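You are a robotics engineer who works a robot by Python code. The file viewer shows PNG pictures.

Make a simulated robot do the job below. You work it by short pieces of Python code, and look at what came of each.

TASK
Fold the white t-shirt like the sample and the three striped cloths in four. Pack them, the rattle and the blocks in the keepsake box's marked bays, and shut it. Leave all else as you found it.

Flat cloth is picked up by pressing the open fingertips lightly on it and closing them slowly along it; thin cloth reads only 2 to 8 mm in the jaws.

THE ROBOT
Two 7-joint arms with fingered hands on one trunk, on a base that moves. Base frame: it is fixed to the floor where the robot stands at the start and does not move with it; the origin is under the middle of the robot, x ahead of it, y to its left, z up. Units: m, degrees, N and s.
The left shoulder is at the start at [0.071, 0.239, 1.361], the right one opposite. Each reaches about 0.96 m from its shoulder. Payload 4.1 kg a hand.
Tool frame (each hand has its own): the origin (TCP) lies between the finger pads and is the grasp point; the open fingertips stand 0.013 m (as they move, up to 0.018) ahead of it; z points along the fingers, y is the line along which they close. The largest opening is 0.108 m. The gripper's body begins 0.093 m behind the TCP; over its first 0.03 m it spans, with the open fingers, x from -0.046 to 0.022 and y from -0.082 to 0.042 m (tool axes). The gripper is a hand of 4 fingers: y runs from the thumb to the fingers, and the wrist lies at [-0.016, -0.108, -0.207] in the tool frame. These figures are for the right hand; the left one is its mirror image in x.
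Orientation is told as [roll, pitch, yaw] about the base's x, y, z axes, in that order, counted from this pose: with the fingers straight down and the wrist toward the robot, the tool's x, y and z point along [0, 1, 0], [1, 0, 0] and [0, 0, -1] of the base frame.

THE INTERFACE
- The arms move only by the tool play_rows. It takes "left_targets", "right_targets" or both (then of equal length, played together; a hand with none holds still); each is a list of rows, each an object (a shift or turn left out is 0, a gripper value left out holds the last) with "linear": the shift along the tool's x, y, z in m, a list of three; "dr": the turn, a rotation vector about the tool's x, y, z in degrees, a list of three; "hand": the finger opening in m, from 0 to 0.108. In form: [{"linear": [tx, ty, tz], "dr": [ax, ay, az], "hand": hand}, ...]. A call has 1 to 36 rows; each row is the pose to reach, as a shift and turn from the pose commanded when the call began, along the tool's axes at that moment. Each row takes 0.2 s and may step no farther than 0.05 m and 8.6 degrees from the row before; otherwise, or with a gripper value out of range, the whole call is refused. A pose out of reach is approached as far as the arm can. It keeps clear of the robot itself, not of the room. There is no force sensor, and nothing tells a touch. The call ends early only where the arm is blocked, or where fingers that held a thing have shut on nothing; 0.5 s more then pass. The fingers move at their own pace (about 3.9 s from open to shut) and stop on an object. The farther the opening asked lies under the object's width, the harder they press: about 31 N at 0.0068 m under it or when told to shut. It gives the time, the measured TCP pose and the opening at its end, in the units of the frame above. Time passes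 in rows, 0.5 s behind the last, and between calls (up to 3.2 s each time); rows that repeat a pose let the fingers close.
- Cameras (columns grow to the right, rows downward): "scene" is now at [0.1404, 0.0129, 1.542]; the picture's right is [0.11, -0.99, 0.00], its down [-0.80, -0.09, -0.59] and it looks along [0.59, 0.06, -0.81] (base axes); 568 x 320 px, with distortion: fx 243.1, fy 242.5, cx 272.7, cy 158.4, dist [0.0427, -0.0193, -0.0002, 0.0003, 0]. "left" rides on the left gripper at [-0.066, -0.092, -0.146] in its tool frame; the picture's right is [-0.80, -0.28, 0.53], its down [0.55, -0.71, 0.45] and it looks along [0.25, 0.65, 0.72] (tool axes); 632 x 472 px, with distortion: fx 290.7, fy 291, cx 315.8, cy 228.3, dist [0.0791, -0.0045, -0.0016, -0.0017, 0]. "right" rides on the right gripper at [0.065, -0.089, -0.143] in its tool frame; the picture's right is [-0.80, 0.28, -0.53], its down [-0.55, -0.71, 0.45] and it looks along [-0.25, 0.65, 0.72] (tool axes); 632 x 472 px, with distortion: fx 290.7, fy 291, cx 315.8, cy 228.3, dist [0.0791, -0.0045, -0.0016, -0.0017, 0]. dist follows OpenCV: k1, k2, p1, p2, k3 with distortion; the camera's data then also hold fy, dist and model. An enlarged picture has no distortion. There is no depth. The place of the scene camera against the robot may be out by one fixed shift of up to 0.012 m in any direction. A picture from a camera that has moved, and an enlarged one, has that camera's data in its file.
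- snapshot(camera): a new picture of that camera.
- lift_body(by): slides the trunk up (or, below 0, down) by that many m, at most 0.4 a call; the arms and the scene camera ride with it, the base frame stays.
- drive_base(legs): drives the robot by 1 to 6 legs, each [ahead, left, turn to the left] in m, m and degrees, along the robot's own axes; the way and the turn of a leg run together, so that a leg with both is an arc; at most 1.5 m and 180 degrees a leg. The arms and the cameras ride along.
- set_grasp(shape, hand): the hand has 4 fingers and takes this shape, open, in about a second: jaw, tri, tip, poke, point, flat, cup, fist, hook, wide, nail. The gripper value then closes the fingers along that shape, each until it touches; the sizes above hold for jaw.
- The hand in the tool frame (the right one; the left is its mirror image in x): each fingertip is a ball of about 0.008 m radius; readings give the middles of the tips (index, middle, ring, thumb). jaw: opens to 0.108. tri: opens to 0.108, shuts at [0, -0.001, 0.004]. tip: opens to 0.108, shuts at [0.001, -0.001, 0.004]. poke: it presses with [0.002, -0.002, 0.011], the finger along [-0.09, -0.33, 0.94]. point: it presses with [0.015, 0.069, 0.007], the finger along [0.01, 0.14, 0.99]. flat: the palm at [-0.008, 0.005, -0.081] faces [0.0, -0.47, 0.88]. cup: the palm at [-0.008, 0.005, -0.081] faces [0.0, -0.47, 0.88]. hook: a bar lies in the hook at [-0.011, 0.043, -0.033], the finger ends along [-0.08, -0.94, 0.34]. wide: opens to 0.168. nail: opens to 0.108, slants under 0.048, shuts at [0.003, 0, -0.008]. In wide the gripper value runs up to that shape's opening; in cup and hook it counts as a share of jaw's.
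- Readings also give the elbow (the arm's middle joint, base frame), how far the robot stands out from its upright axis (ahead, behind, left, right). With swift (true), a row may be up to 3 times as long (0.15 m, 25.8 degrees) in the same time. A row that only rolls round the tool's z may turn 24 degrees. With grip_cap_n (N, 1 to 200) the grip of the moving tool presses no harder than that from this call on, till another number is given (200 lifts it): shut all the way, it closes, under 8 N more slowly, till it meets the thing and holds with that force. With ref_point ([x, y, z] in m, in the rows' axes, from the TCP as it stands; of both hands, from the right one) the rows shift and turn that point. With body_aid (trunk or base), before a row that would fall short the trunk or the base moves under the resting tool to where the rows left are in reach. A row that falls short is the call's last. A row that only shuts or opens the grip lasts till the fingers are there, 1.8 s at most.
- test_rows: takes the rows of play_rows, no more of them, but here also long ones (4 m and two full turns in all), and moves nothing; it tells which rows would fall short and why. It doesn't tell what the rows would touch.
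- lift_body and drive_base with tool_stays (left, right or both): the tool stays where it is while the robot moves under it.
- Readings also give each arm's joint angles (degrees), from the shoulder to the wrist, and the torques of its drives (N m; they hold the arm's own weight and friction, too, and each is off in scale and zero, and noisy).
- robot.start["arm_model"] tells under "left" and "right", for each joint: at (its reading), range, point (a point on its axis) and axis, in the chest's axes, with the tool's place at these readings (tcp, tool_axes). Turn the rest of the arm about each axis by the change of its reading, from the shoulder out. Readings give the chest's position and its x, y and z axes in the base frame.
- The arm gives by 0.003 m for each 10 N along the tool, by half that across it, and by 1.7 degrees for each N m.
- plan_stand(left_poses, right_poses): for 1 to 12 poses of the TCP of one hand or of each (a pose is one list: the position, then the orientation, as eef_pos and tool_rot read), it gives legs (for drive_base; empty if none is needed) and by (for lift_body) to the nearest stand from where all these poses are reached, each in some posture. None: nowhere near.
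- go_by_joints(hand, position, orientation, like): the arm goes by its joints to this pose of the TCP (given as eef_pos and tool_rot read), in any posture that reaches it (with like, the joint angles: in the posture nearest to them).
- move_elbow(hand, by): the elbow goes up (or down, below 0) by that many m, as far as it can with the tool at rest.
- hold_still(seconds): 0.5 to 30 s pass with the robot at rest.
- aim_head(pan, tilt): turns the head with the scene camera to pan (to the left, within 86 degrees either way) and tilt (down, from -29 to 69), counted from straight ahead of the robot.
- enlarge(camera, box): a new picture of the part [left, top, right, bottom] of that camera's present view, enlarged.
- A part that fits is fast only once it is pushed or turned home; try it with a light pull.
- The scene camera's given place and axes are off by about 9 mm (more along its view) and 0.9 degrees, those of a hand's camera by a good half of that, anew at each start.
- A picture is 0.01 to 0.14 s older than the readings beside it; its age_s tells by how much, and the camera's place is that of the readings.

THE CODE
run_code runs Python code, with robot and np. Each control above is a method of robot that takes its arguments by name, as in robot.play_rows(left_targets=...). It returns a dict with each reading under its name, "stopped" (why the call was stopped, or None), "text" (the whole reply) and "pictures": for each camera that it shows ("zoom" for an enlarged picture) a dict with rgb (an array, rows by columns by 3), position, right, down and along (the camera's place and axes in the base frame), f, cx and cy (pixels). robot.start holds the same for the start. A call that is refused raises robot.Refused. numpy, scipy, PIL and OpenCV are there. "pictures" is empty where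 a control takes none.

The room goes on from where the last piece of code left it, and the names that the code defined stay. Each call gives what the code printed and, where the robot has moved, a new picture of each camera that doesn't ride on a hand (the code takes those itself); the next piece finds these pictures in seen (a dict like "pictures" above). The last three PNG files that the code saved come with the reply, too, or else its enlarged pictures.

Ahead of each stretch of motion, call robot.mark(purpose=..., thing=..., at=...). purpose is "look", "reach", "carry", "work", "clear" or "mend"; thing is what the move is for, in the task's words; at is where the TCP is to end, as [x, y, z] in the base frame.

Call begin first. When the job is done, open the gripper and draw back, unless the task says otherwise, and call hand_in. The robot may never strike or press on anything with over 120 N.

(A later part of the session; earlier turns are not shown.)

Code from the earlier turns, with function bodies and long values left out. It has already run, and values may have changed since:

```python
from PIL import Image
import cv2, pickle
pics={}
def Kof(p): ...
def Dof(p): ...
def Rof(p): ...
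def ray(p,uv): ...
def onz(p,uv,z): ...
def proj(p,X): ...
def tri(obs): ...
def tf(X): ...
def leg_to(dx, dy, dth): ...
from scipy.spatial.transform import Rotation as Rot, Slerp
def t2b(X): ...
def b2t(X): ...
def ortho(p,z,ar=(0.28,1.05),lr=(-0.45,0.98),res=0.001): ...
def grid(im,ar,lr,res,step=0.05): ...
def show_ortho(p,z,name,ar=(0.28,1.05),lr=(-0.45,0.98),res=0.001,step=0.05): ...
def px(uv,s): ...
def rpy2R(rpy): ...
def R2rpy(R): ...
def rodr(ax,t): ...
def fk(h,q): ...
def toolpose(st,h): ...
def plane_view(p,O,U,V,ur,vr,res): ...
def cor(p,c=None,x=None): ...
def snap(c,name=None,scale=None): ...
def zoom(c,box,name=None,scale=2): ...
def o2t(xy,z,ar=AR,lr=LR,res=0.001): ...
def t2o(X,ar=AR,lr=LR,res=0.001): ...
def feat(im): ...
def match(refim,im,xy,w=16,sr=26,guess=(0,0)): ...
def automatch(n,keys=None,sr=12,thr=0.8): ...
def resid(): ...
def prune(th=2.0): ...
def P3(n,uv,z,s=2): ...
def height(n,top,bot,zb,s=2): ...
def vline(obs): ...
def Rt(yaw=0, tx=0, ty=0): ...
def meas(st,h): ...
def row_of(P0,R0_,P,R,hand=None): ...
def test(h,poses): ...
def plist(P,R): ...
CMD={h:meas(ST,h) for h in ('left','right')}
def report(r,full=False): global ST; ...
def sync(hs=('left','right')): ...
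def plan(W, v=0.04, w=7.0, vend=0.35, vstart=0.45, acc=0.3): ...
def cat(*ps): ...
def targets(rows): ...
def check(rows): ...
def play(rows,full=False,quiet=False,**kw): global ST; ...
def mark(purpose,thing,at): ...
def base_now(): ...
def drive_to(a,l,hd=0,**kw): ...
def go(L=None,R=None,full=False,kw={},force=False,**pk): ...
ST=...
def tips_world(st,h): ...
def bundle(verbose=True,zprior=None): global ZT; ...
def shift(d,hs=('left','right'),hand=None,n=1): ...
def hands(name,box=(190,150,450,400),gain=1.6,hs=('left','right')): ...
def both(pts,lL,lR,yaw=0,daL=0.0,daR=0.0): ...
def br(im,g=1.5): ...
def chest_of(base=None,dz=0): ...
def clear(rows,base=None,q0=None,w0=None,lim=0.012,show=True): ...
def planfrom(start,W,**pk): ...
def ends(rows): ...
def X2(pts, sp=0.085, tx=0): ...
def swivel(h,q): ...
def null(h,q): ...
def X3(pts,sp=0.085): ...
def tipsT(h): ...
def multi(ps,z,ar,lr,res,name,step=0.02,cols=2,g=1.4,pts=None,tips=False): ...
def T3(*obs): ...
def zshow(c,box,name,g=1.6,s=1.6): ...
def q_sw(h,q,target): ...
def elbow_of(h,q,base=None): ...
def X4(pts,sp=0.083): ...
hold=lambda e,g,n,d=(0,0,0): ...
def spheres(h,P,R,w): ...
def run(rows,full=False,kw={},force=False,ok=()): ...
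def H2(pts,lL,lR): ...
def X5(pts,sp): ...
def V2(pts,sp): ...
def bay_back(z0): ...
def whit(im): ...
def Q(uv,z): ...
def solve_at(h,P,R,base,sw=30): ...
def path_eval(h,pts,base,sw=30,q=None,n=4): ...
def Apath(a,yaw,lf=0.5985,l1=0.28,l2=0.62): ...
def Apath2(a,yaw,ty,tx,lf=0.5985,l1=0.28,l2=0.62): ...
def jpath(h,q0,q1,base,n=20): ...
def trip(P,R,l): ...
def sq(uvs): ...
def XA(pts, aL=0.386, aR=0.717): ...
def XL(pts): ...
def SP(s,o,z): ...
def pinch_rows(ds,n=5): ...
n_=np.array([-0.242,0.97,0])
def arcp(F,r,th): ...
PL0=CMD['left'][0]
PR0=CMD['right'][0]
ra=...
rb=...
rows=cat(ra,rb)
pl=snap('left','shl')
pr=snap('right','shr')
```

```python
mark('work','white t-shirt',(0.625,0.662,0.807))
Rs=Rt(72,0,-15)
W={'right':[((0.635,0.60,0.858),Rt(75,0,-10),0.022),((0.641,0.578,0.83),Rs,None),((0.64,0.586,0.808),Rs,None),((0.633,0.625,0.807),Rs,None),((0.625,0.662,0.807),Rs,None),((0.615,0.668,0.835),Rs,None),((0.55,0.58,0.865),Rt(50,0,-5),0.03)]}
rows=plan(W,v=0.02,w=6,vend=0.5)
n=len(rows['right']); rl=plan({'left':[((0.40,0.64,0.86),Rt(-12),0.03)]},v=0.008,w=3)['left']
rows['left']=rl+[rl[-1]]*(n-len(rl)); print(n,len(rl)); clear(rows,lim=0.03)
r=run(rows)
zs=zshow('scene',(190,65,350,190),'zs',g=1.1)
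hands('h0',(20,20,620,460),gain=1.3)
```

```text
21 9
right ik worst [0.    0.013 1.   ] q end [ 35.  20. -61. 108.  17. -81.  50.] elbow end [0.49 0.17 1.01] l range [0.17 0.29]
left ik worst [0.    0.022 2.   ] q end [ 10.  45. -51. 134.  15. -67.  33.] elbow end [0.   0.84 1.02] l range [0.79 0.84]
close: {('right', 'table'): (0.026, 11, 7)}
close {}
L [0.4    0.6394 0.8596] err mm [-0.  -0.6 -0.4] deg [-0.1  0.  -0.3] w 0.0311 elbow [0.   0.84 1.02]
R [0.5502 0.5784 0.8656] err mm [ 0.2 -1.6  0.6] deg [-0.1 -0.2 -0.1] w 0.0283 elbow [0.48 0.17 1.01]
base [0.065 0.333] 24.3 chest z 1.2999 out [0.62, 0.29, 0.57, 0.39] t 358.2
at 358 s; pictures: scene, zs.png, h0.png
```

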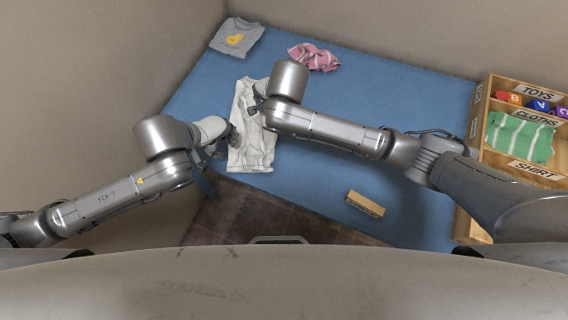

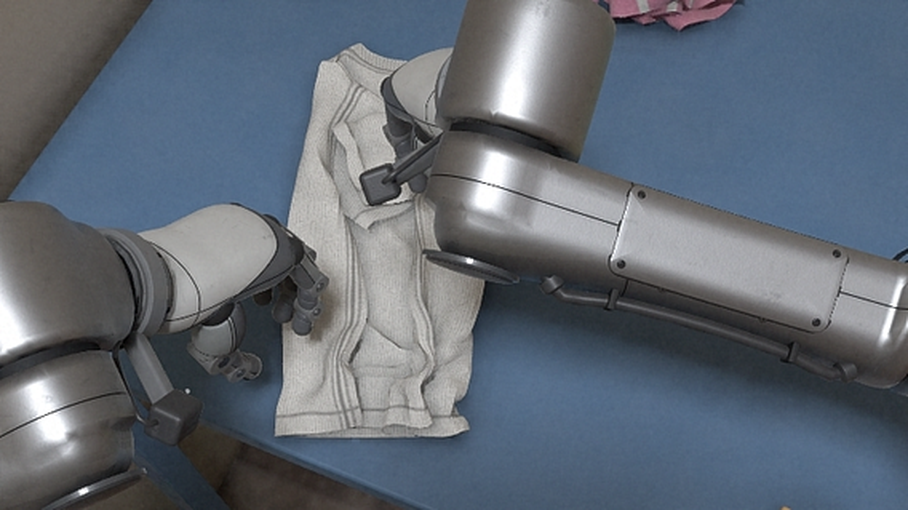

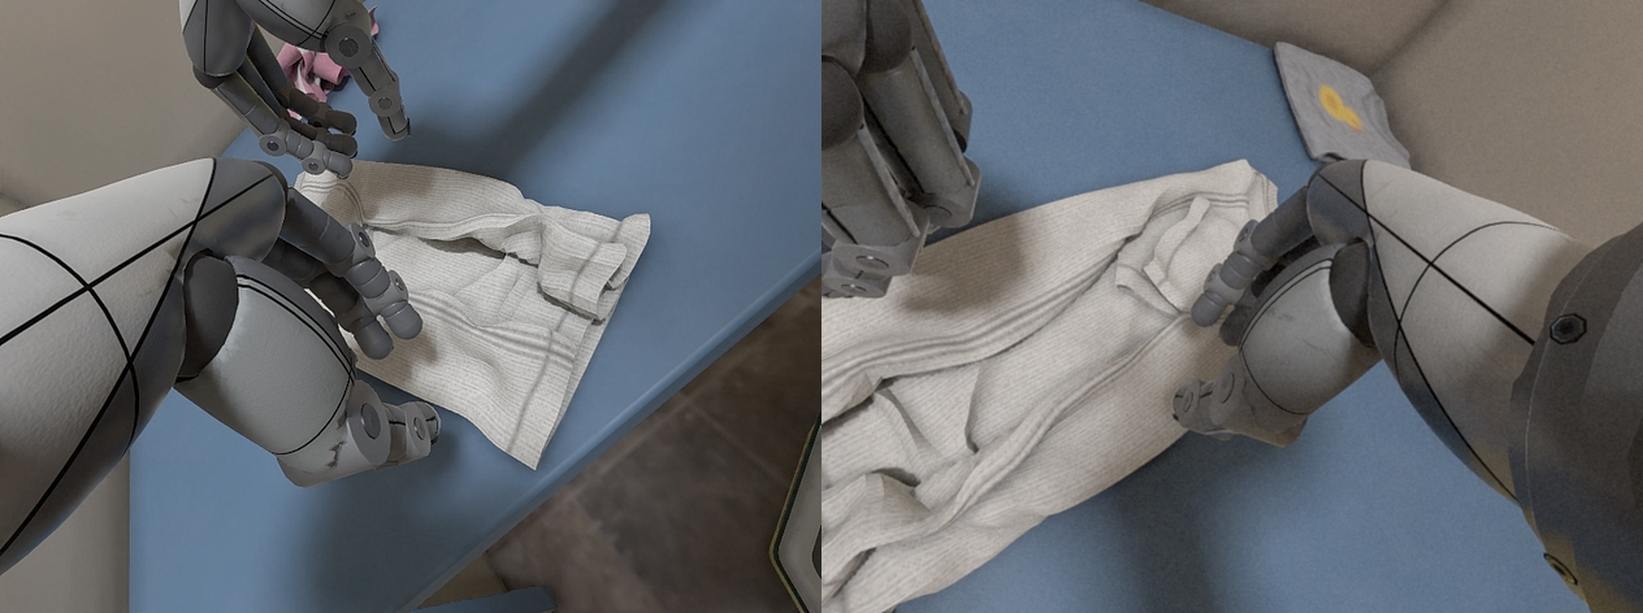

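```python
pl=snap('left','shl'); pr=snap('right','shr')
multi([pics['zs'],pl,pr],0.788,(0.34,0.80),(0.45,0.79),0.00062,'m0',step=0.02,cols=3,g=1.2)
```

```text
at 358 s; pictures: m0.png
```

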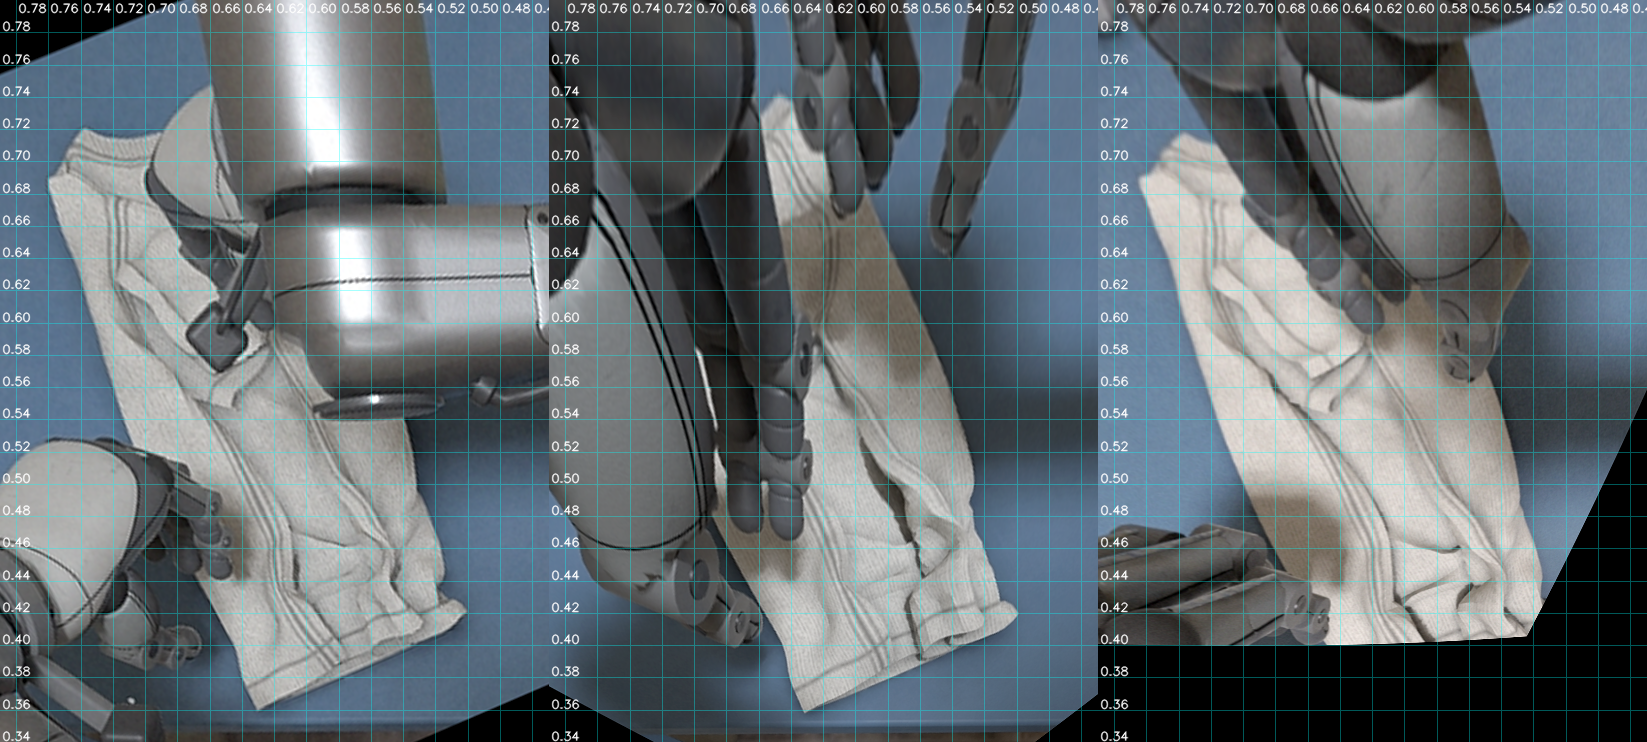

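```python
th0=21.5; uS=np.array([np.cos(np.radians(th0)),np.sin(np.radians(th0)),0]); nS=np.array([-uS[1],uS[0],0]); OS=np.array([0.731,0.6935,0])
def VS(pts,oL=0.058,oR=-0.042):
    # (s,z,dyaw,ty,g,do)
    return {'left':[(SP(p[0],oL+(p[5] if len(p)>5 else 0),p[1]),Rt(th0-p[2],0,p[3]),p[4]) for p in pts],'right':[(SP(p[0],oR+(p[5] if len(p)>5 else 0),p[1]),Rt(th0+p[2],0,p[3]),p[4]) for p in pts]}
r1=plan(VS([(-0.333,0.835,25,0,0.036),(-0.333,0.7945,25,0,None)]),v=0.03,vend=0.2)
def arcs(c,r,ths,tys,z0=0.795): return [(c-r*np.cos(np.radians(t)),z0+r*np.sin(np.radians(t)),25,ty,None,-0.006*t/180) for t,ty in zip(ths,tys)]
r2=planfrom(ends(r1),VS(arcs(-0.203,0.128,(25,55,90,125,150,170),(0,0,-5,-12,-18,-22))),v=0.024,vend=0.3)
rows=cat(r1,r2); print(check(rows)); clear(rows,lim=0.05)
qL=q_sw('left',ST['left_joint angles'],30); print(swivel('left',ST['left_joint angles']),qL,elbow_of('left',qL))
clear(rows,q0={'left':qL,'right':ST['right_joint angles']},lim=0.05)
```

```text
(27, ['every row is in reach'])
left ik worst [0.    0.005 4.   ] q end [ 47.  23. -52.  73.  45. -74.  21.] elbow end [0.28 0.78 1.08] l range [0.78 0.84]
right ik worst [0.   0.02 9.  ] q end [ 52.   9. -55.  62.  40. -74.  33.] elbow end [0.52 0.29 1.08] l range [0.11 0.29]
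close: {('left', 'table'): (0.018, 8, 13), ('left', 'leftwall'): (0.036, 17, 25), ('right', 'table'): (0.018, 8, 13), ('L', 'R'): (-0.041, 26, (20, 20))}
55.86170763737324 [ -1.0819  26.7058 -34.7515 133.2523  15.8839 -78.0203  10.9649] [-0.0175  0.7274  0.9502]
left ik worst [0.    0.011 9.   ] q end [ 41.  12. -33.  69.  30. -82.   9.] elbow end [0.28 0.72 1.03] l range [0.68 0.74]
right ik worst [0.   0.02 9.  ] q end [ 52.   9. -55.  62.  40. -74.  33.] elbow end [0.52 0.29 1.08] l range [0.11 0.29]
close: {('left', 'table'): (0.018, 8, 13), ('right', 'table'): (0.018, 8, 13), ('L', 'R'): (-0.041, 26, (20, 20))}
at 358 s; pictures: scene
```

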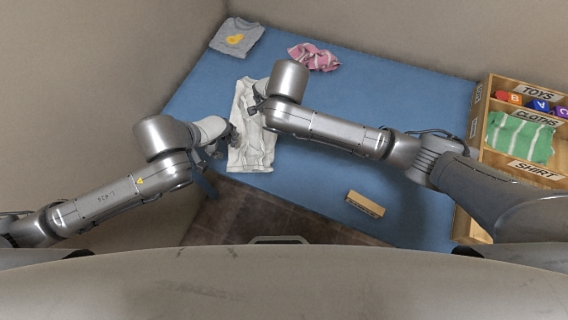

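```python
def VS(pts,oL=0.058,oR=-0.042):
    # (s,z,dyaw,pitch(+ = fingers toward the robot),g,do)
    f=lambda p,sg:Rot.from_rotvec(nS*np.radians(p[3])).as_matrix()@Rt(th0+sg*p[2])
    return {'left':[(SP(p[0],oL+(p[5] if len(p)>5 else 0),p[1]),f(p,-1),p[4]) for p in pts],'right':[(SP(p[0],oR+(p[5] if len(p)>5 else 0),p[1]),f(p,1),p[4]) for p in pts]}
W=VS([(-0.325,0.845,25,0,0.036),(-0.333,0.82,25,0,None),(-0.333,0.7945,25,0,None)]); W['right'][0]=(W['right'][0][0]-nS*0.02,)+W['right'][0][1:]
r1=plan(W,v=0.03,vend=0.2)
r2=planfrom(ends(r1),VS(arcs(-0.203,0.128,(25,55,90,125,150,170),(0,2,8,16,23,28))),v=0.024,vend=0.3)
rows=cat(r1,r2); print(check(rows)); clear(r1,lim=0.05); clear(rows,lim=0.05)
```

```text
(27, ['every row is in reach'])
left ik worst [0.    0.011 4.   ] q end [  5.  38. -54. 124.   3. -63.  39.] elbow end [-0.01  0.79  0.99] l range [0.79 0.84]
right ik worst [0.    0.022 0.   ] q end [ 19.  21. -73. 113.  -8. -78.  61.] elbow end [0.4  0.11 0.95] l range [0.1  0.16]
close: {('left', 'table'): (0.018, 8, 13), ('left', 'leftwall'): (0.037, 0, 25), ('right', 'table'): (0.018, 8, 13), ('L', 'R'): (0.009, 6, (20, 20))}
left ik worst [0.    0.011 4.   ] q end [ 50.  22. -47.  64.  59. -74.  14.] elbow end [0.29 0.78 1.09] l range [0.78 0.85]
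right ik worst [0.   0.02 9.  ] q end [ 53.   9. -48.  57.  50. -73.  27.] elbow end [0.52 0.29 1.08] l range [0.1  0.29]
close: {('left', 'table'): (0.018, 8, 13), ('left', 'leftwall'): (0.033, 17, 25), ('right', 'table'): (0.018, 8, 13), ('L', 'R'): (0.009, 6, (20, 20))}
at 358 s; pictures: scene
```

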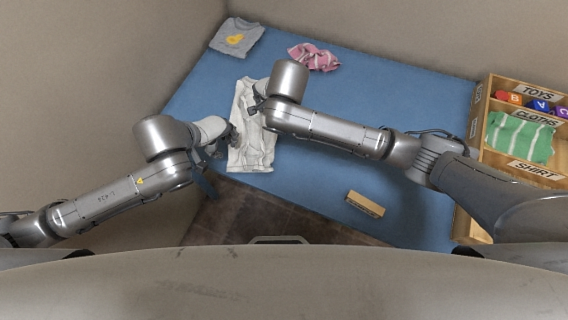

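```python
mark('reach','white t-shirt',SP(-0.333,-0.042,0.7945))
W=VS([(-0.325,0.845,27,0,0.036),(-0.333,0.82,27,0,None),(-0.333,0.7945,27,0,None)]); W['right'][0]=(W['right'][0][0]-nS*0.02,)+W['right'][0][1:]
r=run(plan(W,v=0.03,vend=0.2),True)
print(tipsT('left'),tipsT('right'))
hands('h0',(130,170,470,450),gain=1.4)
```

```text
close {}
L [0.4005 0.6246 0.7961] err mm [ 0.6 -0.9  1.6] deg [-0.4 -0.   0.1] w 0.0369 elbow [-0.01  0.8   0.99]
   q [5.1, 38.3, -54.3, 124.1, 3.7, -62.7, 37.5] tau [5.77, 5.55, 3.81, 6.02, -1.02, 0.19, 0.03] 
   tips [[-0.0084, 0.0244, 0.0037], [0.0095, 0.0259, 0.0041], [0.0281, 0.0261, 0.0001], [0.0023, -0.0253, 0.0024]]
R [0.4371 0.5313 0.7973] err mm [ 0.5 -1.   2.8] deg [-0.3 -0.1 -0.1] w 0.034 elbow [0.4  0.1  0.96]
   q [19.3, 21.7, -72.7, 114.1, -7.3, -77.1, 59.0] tau [8.94, 0.65, 2.91, 5.03, -0.42, 0.07, -0.02] 
   tips [[0.0076, 0.0258, 0.0051], [-0.0094, 0.0244, 0.0038], [-0.0282, 0.0256, -0.0001], [-0.0015, -0.0262, 0.0028]]
base [0.065 0.333] 24.3 chest z 1.2996 out [0.5, 0.29, 0.54, 0.41] t 360.4
[[0.424  0.6138 0.7926]
 [0.4272 0.6315 0.7922]
 [0.4292 0.65   0.7962]
 [0.3756 0.6293 0.7935]] [[0.4484 0.5557 0.7923]
 [0.4603 0.5434 0.7936]
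 [0.4751 0.5319 0.7976]
 [0.4209 0.5107 0.7944]]
at 360 s; pictures: scene, h0.png
```

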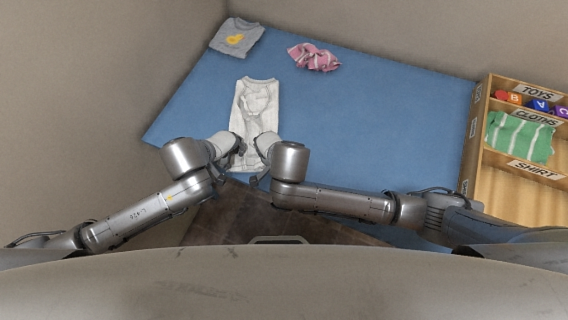

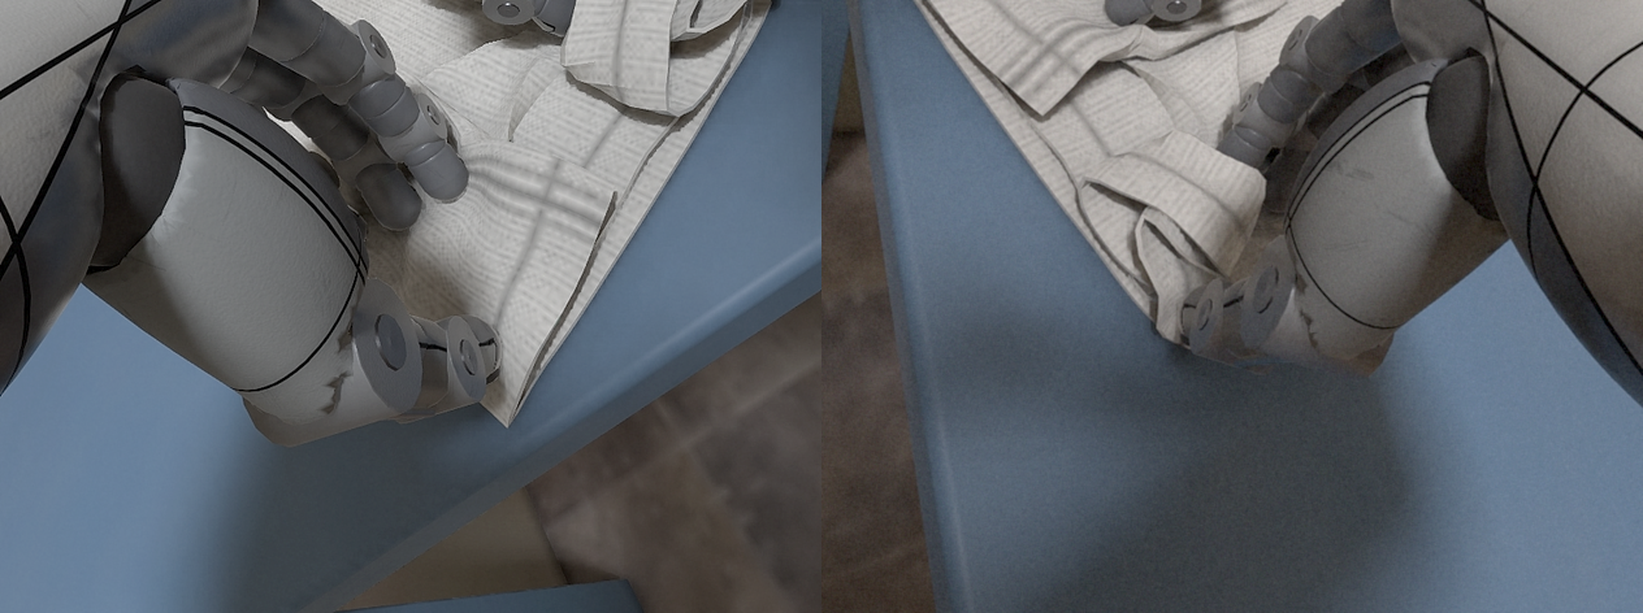

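```python
mark('work','white t-shirt',SP(-0.077,-0.048,0.817))
r=play({'left':[(CMD['left'][0]+np.array([0,0,-0.001]),CMD['left'][1],0)]*2,'right':[(CMD['right'][0],CMD['right'][1],0)]*2},quiet=True)
r=play(shift((0,0,0),hand=0,n=1),True)
def arcs(c,r,ths,tys,z0=0.795): return [(c-r*np.cos(np.radians(t)),z0+r*np.sin(np.radians(t)),27,ty,None,-0.006*t/180) for t,ty in zip(ths,tys)]
r=run(plan(VS(arcs(-0.203,0.13,(20,42),(0,1))),v=0.02),True)
hands('h0',(60,100,560,470),gain=1.4)
zs=zshow('scene',(205,65,320,185),'zs',g=1.1)
```

```text
L [0.401  0.6242 0.7962] err mm [ 1.1 -1.2  2.7] deg [-0.5 -0.1  0.1] w 0.0 elbow [-0.01  0.8   0.99]
   q [5.0, 38.2, -54.2, 124.1, 3.6, -62.5, 37.5] tau [4.86, 6.85, 2.31, 5.27, -0.45, -0.56, -0.08] 
   tips [[-0.0086, 0.0105, 0.0047], [0.0094, 0.0057, 0.0041], [0.0278, 0.0018, 0.0017], [-0.0006, -0.0104, 0.0037]]
R [0.4372 0.5317 0.798 ] err mm [ 0.7 -0.6  3.5] deg [-0.3  0.  -0.1] w 0.0 elbow [0.4  0.11 0.96]
   q [19.3, 21.7, -72.6, 114.2, -7.1, -77.1, 59.0] tau [8.83, 1.16, 2.35, 4.81, -0.21, -0.28, -0.08] 
   tips [[0.0087, 0.011, 0.0052], [-0.0092, 0.0084, 0.0061], [-0.0271, 0.0041, 0.001], [0.0009, -0.011, 0.0054]]
base [0.065 0.333] 24.3 chest z 1.2994 out [0.48, 0.29, 0.54, 0.41] t 362.0
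close {}
L [0.4315 0.6358 0.8821] err mm [ 0.  -0.6  0.1] deg [ 0. -0. -0.] w 0.0 elbow [0.04 0.83 1.01]
   q [14.3, 39.7, -50.1, 132.8, 15.1, -76.3, 38.5] tau [10.32, 5.71, 4.6, 7.3, -1.43, 0.67, 0.04] 
   tips [[-0.0077, 0.0088, 0.004], [0.0095, 0.0041, 0.0055], [0.0291, 0.0003, 0.0009], [-0.0021, -0.0053, 0.0035]]
R [0.4682 0.5418 0.8821] err mm [ 0.  -1.5  0.1] deg [0.2 0.  0. ] w 0.0 elbow [0.44 0.13 0.98]
   q [26.1, 21.0, -65.8, 122.8, 3.5, -89.1, 55.3] tau [13.75, -1.04, 4.94, 7.04, -1.59, 0.45, 0.01] 
   tips [[0.011, 0.0099, 0.0052], [-0.0116, 0.0047, 0.0032], [-0.0281, 0.0021, 0.001], [0.0022, -0.0039, 0.0029]]
base [0.065 0.333] 24.3 chest z 1.2997 out [0.52, 0.29, 0.54, 0.41] t 364.0
at 364 s; pictures: scene, h0.png, zs.png
```

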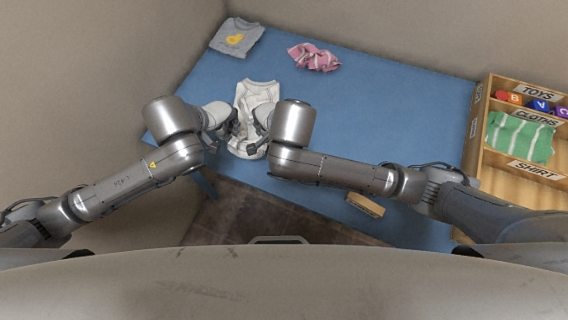

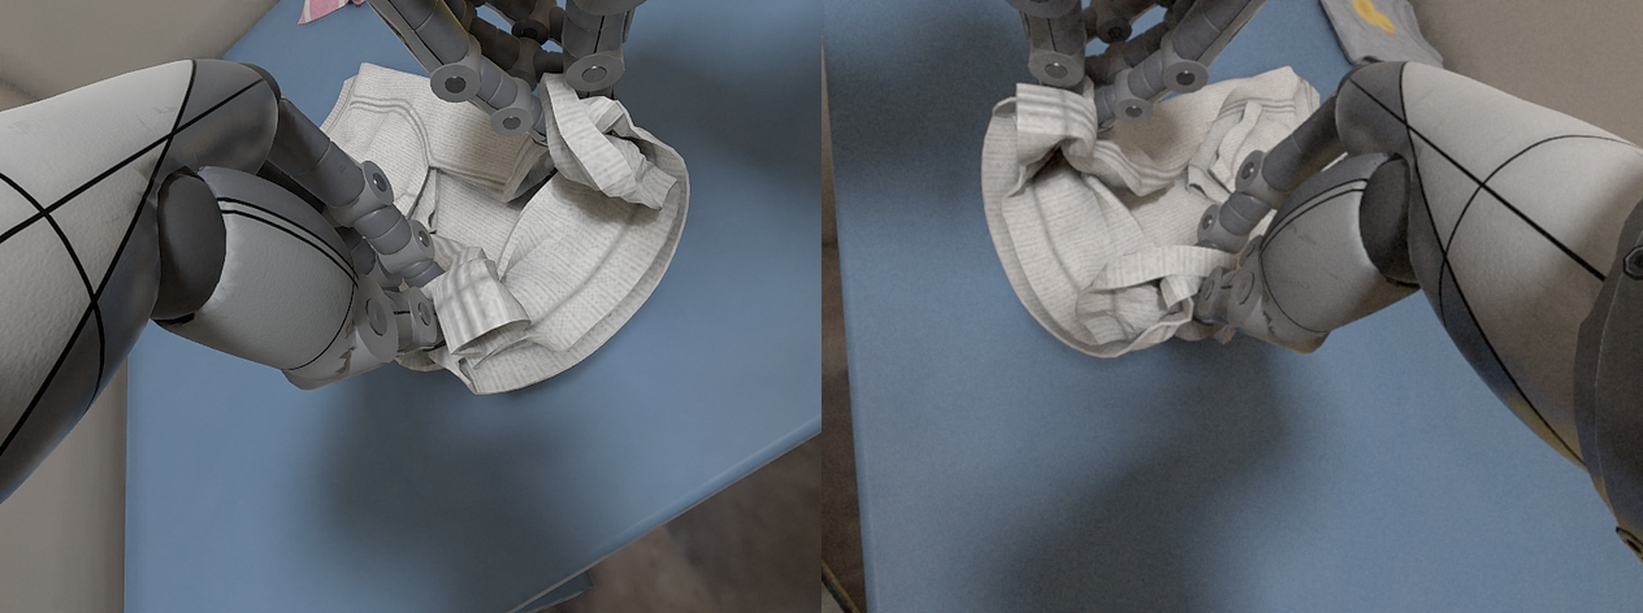

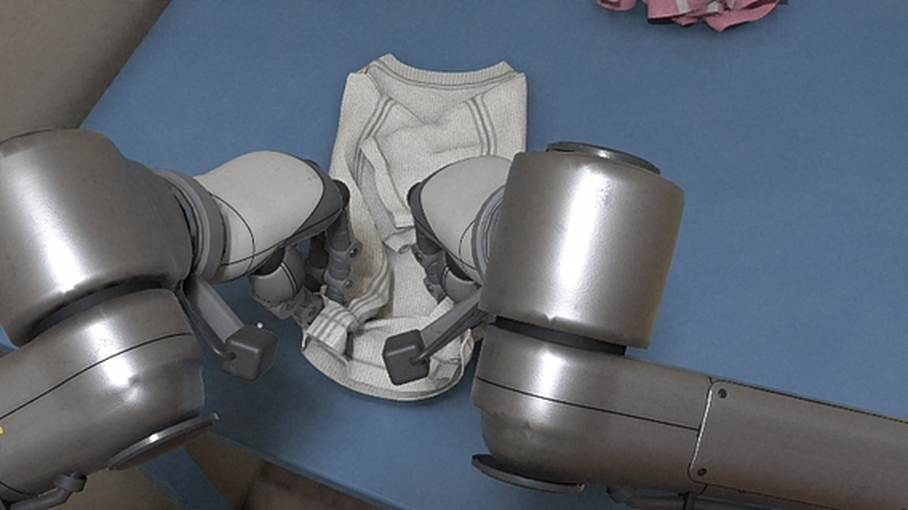

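```python
A_=P3('zs',(388,55),0.783,1.6); B_=P3('zs',(504,60),0.783,1.6); print(A_,B_,[np.round([(X-OS)@uS,(X-OS)@nS],3) for X in (A_,B_,P3('zs',(349,73),0.787,1.6),P3('zs',(526,73),0.787,1.6),P3('zs',(331,150),0.787,1.6),P3('zs',(527,145),0.787,1.6))])
def VS2(pts):
    # (s,z,dyaw,pitch,g,oL,oR)
    f=lambda p,sg:Rot.from_rotvec(nS*np.radians(p[3])).as_matrix()@Rt(th0+sg*p[2])
    return {'left':[(SP(p[0],p[5],p[1]),f(p,-1),p[4]) for p in pts],'right':[(SP(p[0],p[6],p[1]),f(p,1),p[4]) for p in pts]}
pts=[(-0.203-0.128*np.cos(np.radians(t)),0.797+0.128*np.sin(np.radians(t)),dy,p,None,oL,oR) for t,dy,p,oL,oR in ((65,26,7,0.058,-0.049),(95,24,16,0.058,-0.055),(125,22,25,0.058,-0.057),(150,22,32,0.058,-0.057),(168,22,37,0.058,-0.057))]
rows=plan(VS2(pts),v=0.022,w=5,vend=0.3); print(pts[-1],check(rows)); clear(rows,lim=0.05)
```

```text
[0.7142 0.7355 0.783 ] [0.747  0.6415 0.783 ] [array([-0.   ,  0.045]), array([-0.004, -0.054]), array([-0.024,  0.076]), array([-0.021, -0.073]), array([-0.104,  0.083]), array([-0.096, -0.076])]
(np.float64(-0.07779710710607288), np.float64(0.8236126964246733), 22, 37, None, 0.058, -0.057) (15, ['every row is in reach'])
left ik worst [ 0.     0.004 12.   ] q end [ 55.  18. -47.  51.  64. -80.  12.] elbow end [0.33 0.76 1.11] l range [0.76 0.85]
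right ik worst [ 0.     0.006 12.   ] q end [ 58.   6. -46.  44.  57. -77.  23.] elbow end [0.52 0.33 1.11] l range [0.14 0.33]
close: {('left', 'table'): (0.029, 14, 10), ('left', 'leftwall'): (0.03, 4, 25), ('right', 'table'): (0.029, 14, 10), ('L', 'R'): (0.013, 8, (20, 20))}
at 364 s; pictures: scene
```

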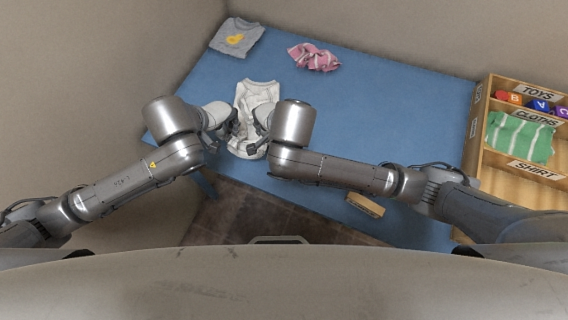

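```python
r=run(rows,True)
hands('h0',(60,100,560,470),gain=1.4)
zs=zshow('scene',(205,55,320,160),'zs',g=1.1)
```

```text
close {}
L [0.6384 0.7182 0.8239] err mm [ 1.  -0.7  0.3] deg [-0.1 -0.1  0.2] w 0.0 elbow [0.32 0.76 1.11]
   q [54.4, 18.5, -46.4, 53.6, 63.3, -80.3, 12.9] tau [25.2, 5.65, 4.58, 5.08, -0.69, 0.13, 0.0] 
   tips [[-0.0077, 0.0088, 0.004], [0.009, 0.0039, 0.0044], [0.0291, 0.0003, 0.0009], [-0.0021, -0.0053, 0.0035]]
R [0.6806 0.6109 0.824 ] err mm [ 1.1 -1.1  0.4] deg [-0.  -0.  -0.1] w 0.0 elbow [0.52 0.32 1.11]
   q [57.0, 6.7, -44.8, 47.4, 55.8, -78.7, 23.8] tau [26.19, 3.54, 4.3, 5.31, -0.77, 0.24, -0.04] 
   tips [[0.011, 0.0099, 0.0052], [-0.0108, 0.0043, 0.0029], [-0.0281, 0.0021, 0.001], [0.0022, -0.0039, 0.0029]]
base [0.065 0.333] 24.3 chest z 1.2999 out [0.79, 0.29, 0.37, 0.31] t 368.5
at 368 s; pictures: scene, h0.png, zs.png
```

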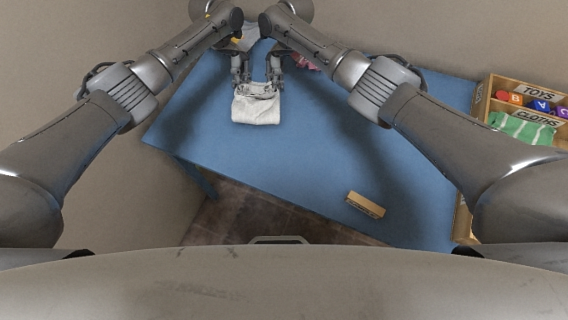

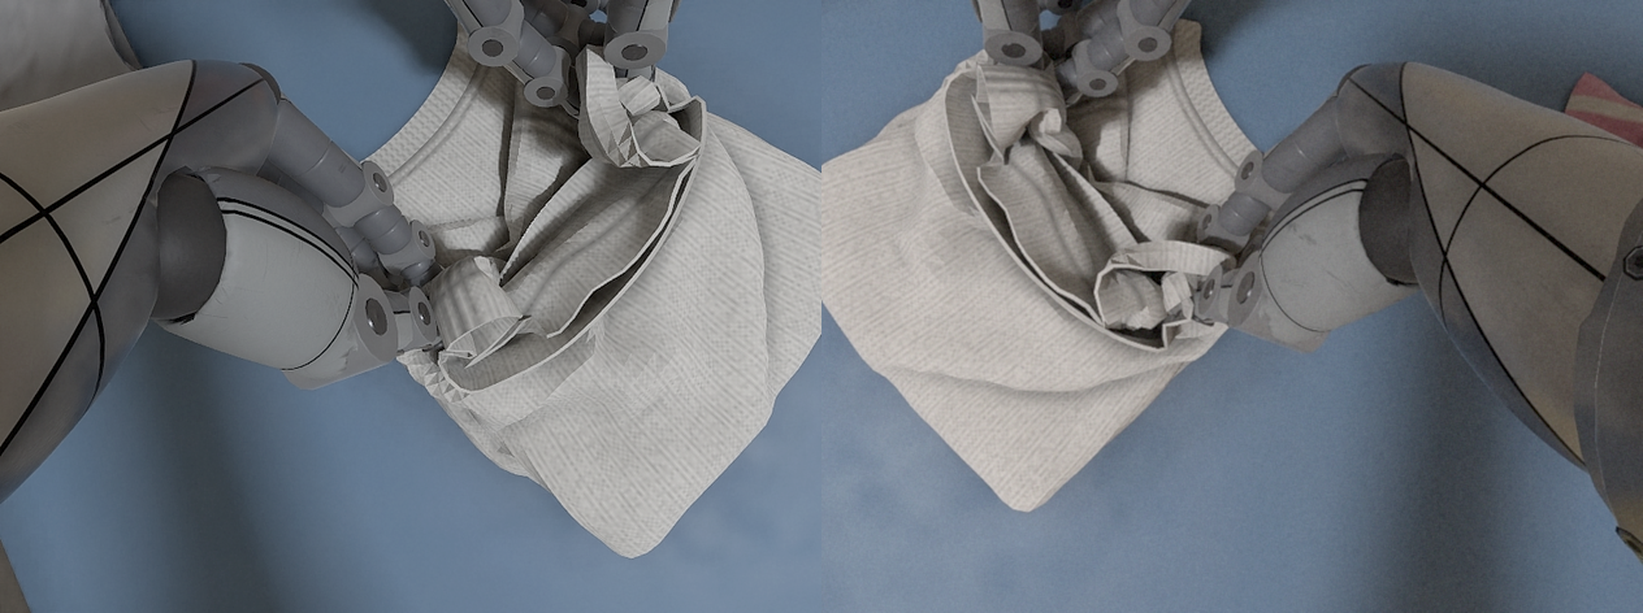

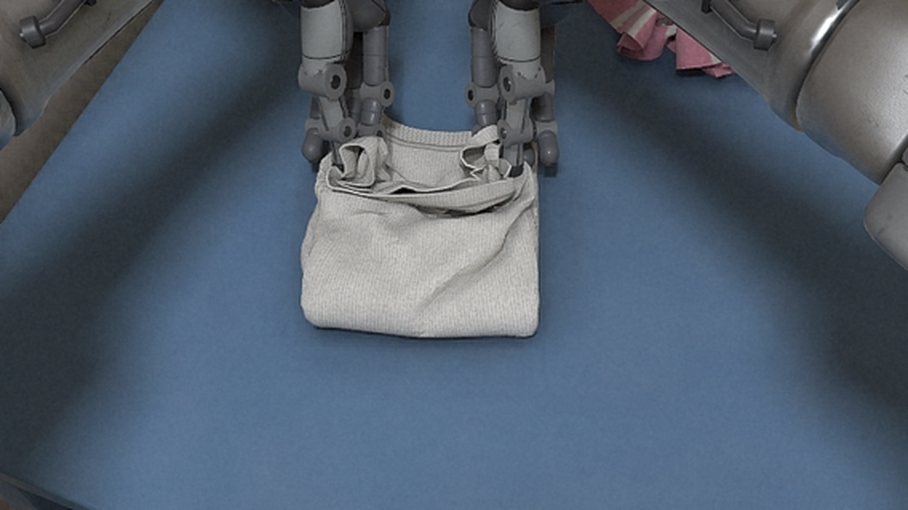

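```python
def so(X): return np.round([(X-OS)@uS,(X-OS)@nS,X[2]],3)
print('fold',[so(P3('zs',u,0.788,1.6)) for u in ((312,325),(420,337),(535,335))])
print('collar',[so(P3('zs',u,0.783,1.6)) for u in ((385,118),(496,126))])
print('hem mid',so(T3(('zs',(440,213),1.6),('h0l',(640,272),1.3))[0]))
pl=snap('left','shl'); pr=snap('right','shr')
multi([pics['zs'],pl,pr],0.80,(0.48,0.80),(0.50,0.82),0.00058,'m0',step=0.02,cols=3,g=1.2,tips=True)
```

```text
fold [array([-0.191,  0.073,  0.788]), array([-0.198, -0.   ,  0.788]), array([-0.195, -0.078,  0.788])]
collar [array([-0.006,  0.039,  0.783]), array([-0.013, -0.044,  0.783])]
hem mid [-0.126 -0.008  0.825]
at 368 s; pictures: m0.png
```

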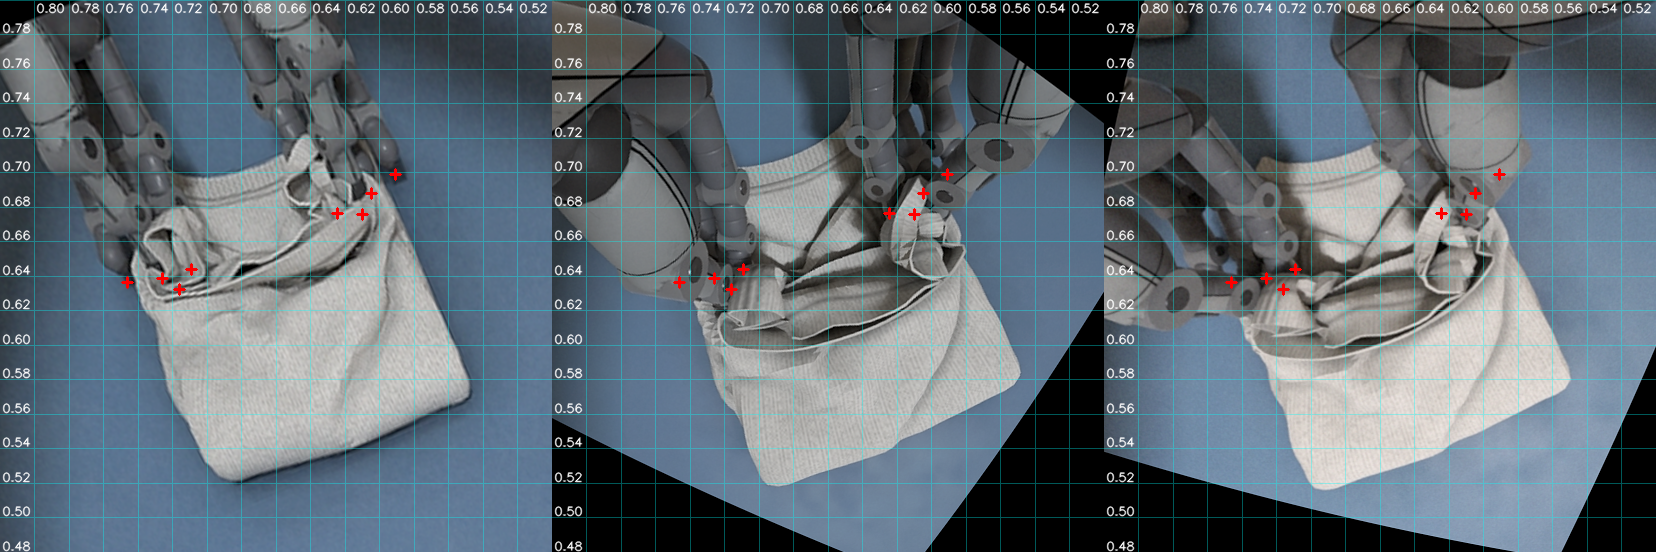

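```python
mark('clear','white t-shirt',SP(-0.06,-0.06,0.87))
e=dict(CMD); d=uS*0.014+np.array([0,0,0.004])
ra=hold(e,0.026,6,d)
rb=planfrom(ends(ra),VS2([(-0.052,0.845,22,32,None,0.06,-0.059),(-0.06,0.875,22,18,None,0.064,-0.063)]),v=0.016,vstart=0.6)
rows=cat(ra,rb); r=run(rows)
hands('h0',(60,100,560,470),gain=1.4)
zs=zshow('scene',(205,55,320,160),'zs',g=1.1)
```

```text
close {}
L [0.6525 0.7308 0.8757] err mm [ 0.8 -0.3  0.7] deg [-0.   0.2  0.2] w 0.0266 elbow [0.26 0.81 1.09]
R [0.6993 0.6117 0.8752] err mm [ 1.  -1.2  0.2] deg [-0.2 -0.1  0.1] w 0.0271 elbow [0.53 0.24 1.08]
base [0.065 0.333] 24.3 chest z 1.2994 out [0.78, 0.29, 0.44, 0.35] t 371.4
at 371 s; pictures: scene, h0.png, zs.png
```

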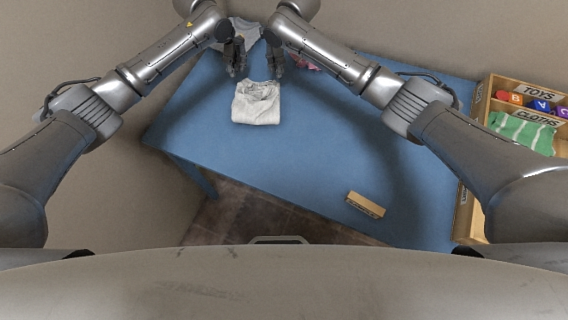

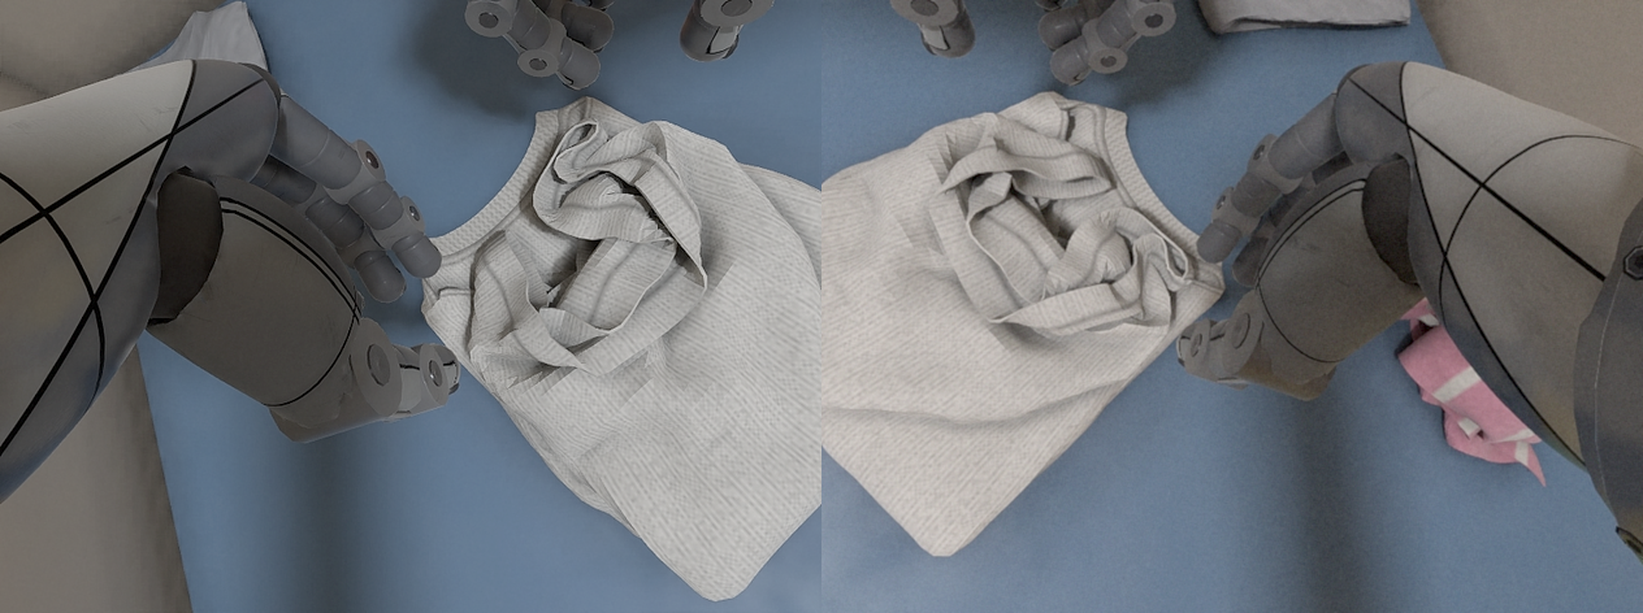

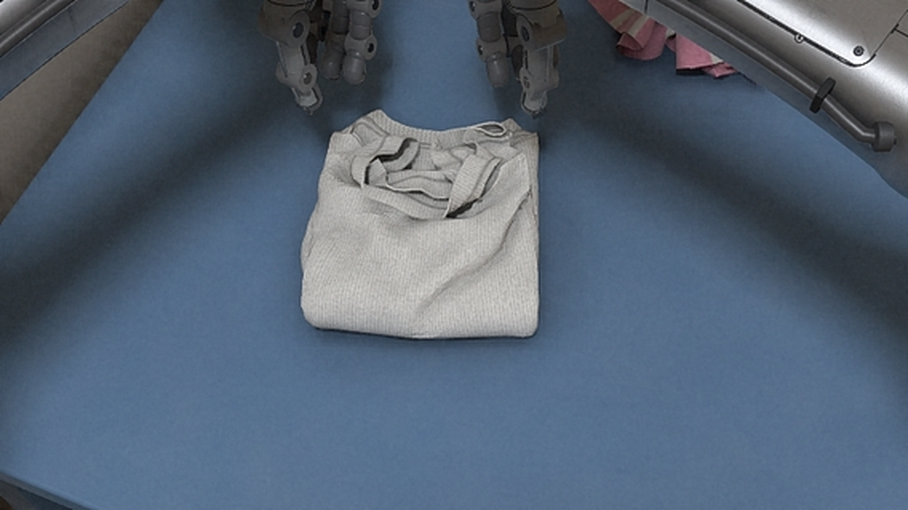

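```python
zl=zoom('left',(300,130,560,400),'pl',None); zr=zoom('right',(70,130,330,400),'pr',None); zs=pics['zs']
from scipy.ndimage import gaussian_filter, uniform_filter
def heightmap(ps,ar,lr,zs_,res=0.001,win=9):
    best=None
    for z in zs_:
        A=[]
        for p in ps:
            g=ortho(cor(p),z,ar,lr,res).astype(float).mean(2); g=gaussian_filter(g,0.8); g=g-gaussian_filter(g,4); A.append(g/np.sqrt(uniform_filter(g*g,win)+1))
        c=sum(uniform_filter(A[i]*A[j],win) for i in range(len(A)) for j in range(i))
        if best is None: best=c; Z=np.full(c.shape,z)
        else: m=c>best; Z[m]=z; best=np.maximum(best,c)
    return Z,best
ar=(0.52,0.76); lr=(0.54,0.78)
Z,B=heightmap([zl,zr,zs],ar,lr,np.arange(0.778,0.85,0.001),win=11)
col=cv2.applyColorMap(np.clip((Z-0.778)/0.06*255,0,255).astype(np.uint8),cv2.COLORMAP_JET)[...,::-1].copy(); col[B<0.9]=0
im=grid(cv2.resize(col,None,fx=2.5,fy=2.5,interpolation=cv2.INTER_NEAREST),ar,lr,0.0004,0.02)
o2=grid(br(ortho(cor(zl),0.81,ar,lr,0.0004),1.2),ar,lr,0.0004,0.02); o3=grid(br(ortho(cor(zs),0.81,ar,lr,0.0004),1.2),ar,lr,0.0004,0.02)
h_=min(im.shape[0],o2.shape[0]); Image.fromarray(np.hstack([im[:h_],o2[:h_],o3[:h_]])).save('m0.png')
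for s_ in np.arange(-0.19,0,0.02):
    print(round(s_,2),[ (round(float(Z[int((ar[1]-X[0])/0.001),int((lr[1]-X[1])/0.001)]),3) if B[int((ar[1]-X[0])/0.001),int((lr[1]-X[1])/0.001)]>0.9 else None) for X in [SP(s_,o,0) for o in (0.06,0.03,0,-0.03,-0.06)]])
```

```text
-0.19 [None, None, 0.81, None, 0.782]
-0.17 [None, 0.779, 0.818, 0.815, None]
-0.15 [None, 0.83, 0.829, None, None]
-0.13 [0.818, 0.832, 0.823, 0.823, 0.816]
-0.11 [0.828, 0.831, 0.832, 0.827, 0.819]
-0.09 [0.821, 0.832, 0.778, 0.835, None]
-0.07 [None, None, None, 0.822, 0.821]
-0.05 [0.807, 0.808, 0.842, 0.813, 0.796]
-0.03 [0.796, 0.79, 0.789, 0.797, None]
-0.01 [0.818, 0.788, None, 0.803, None]
at 371 s; pictures: m0.png
```

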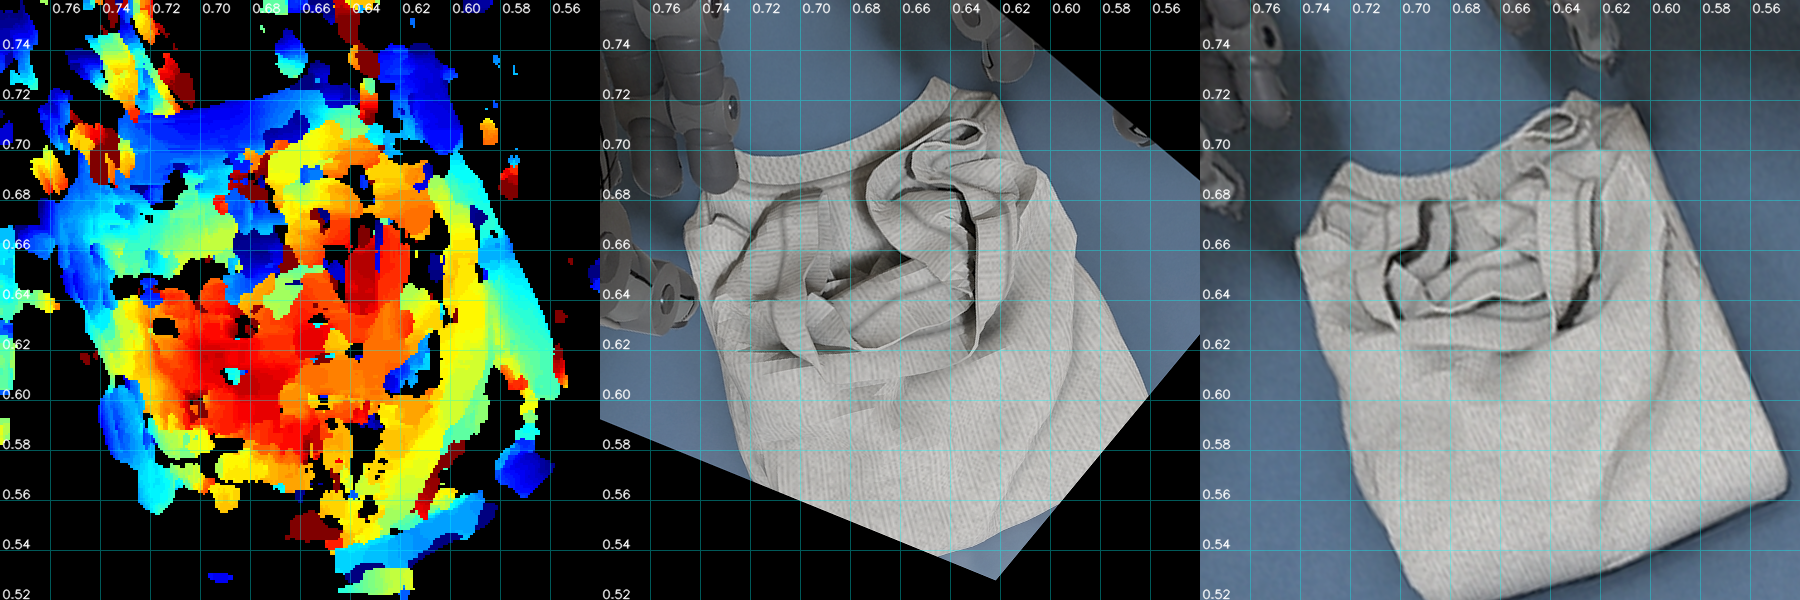

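```python
zshow('left',(305,140,510,340),'pl',g=1.2,s=2)
zshow('right',(120,140,325,340),'pr',g=1.2,s=2)
zshow('scene',(228,75,284,106),'ps',g=1.1,s=2)
```

```text
at 371 s; pictures: pl.png, pr.png, ps.png
```

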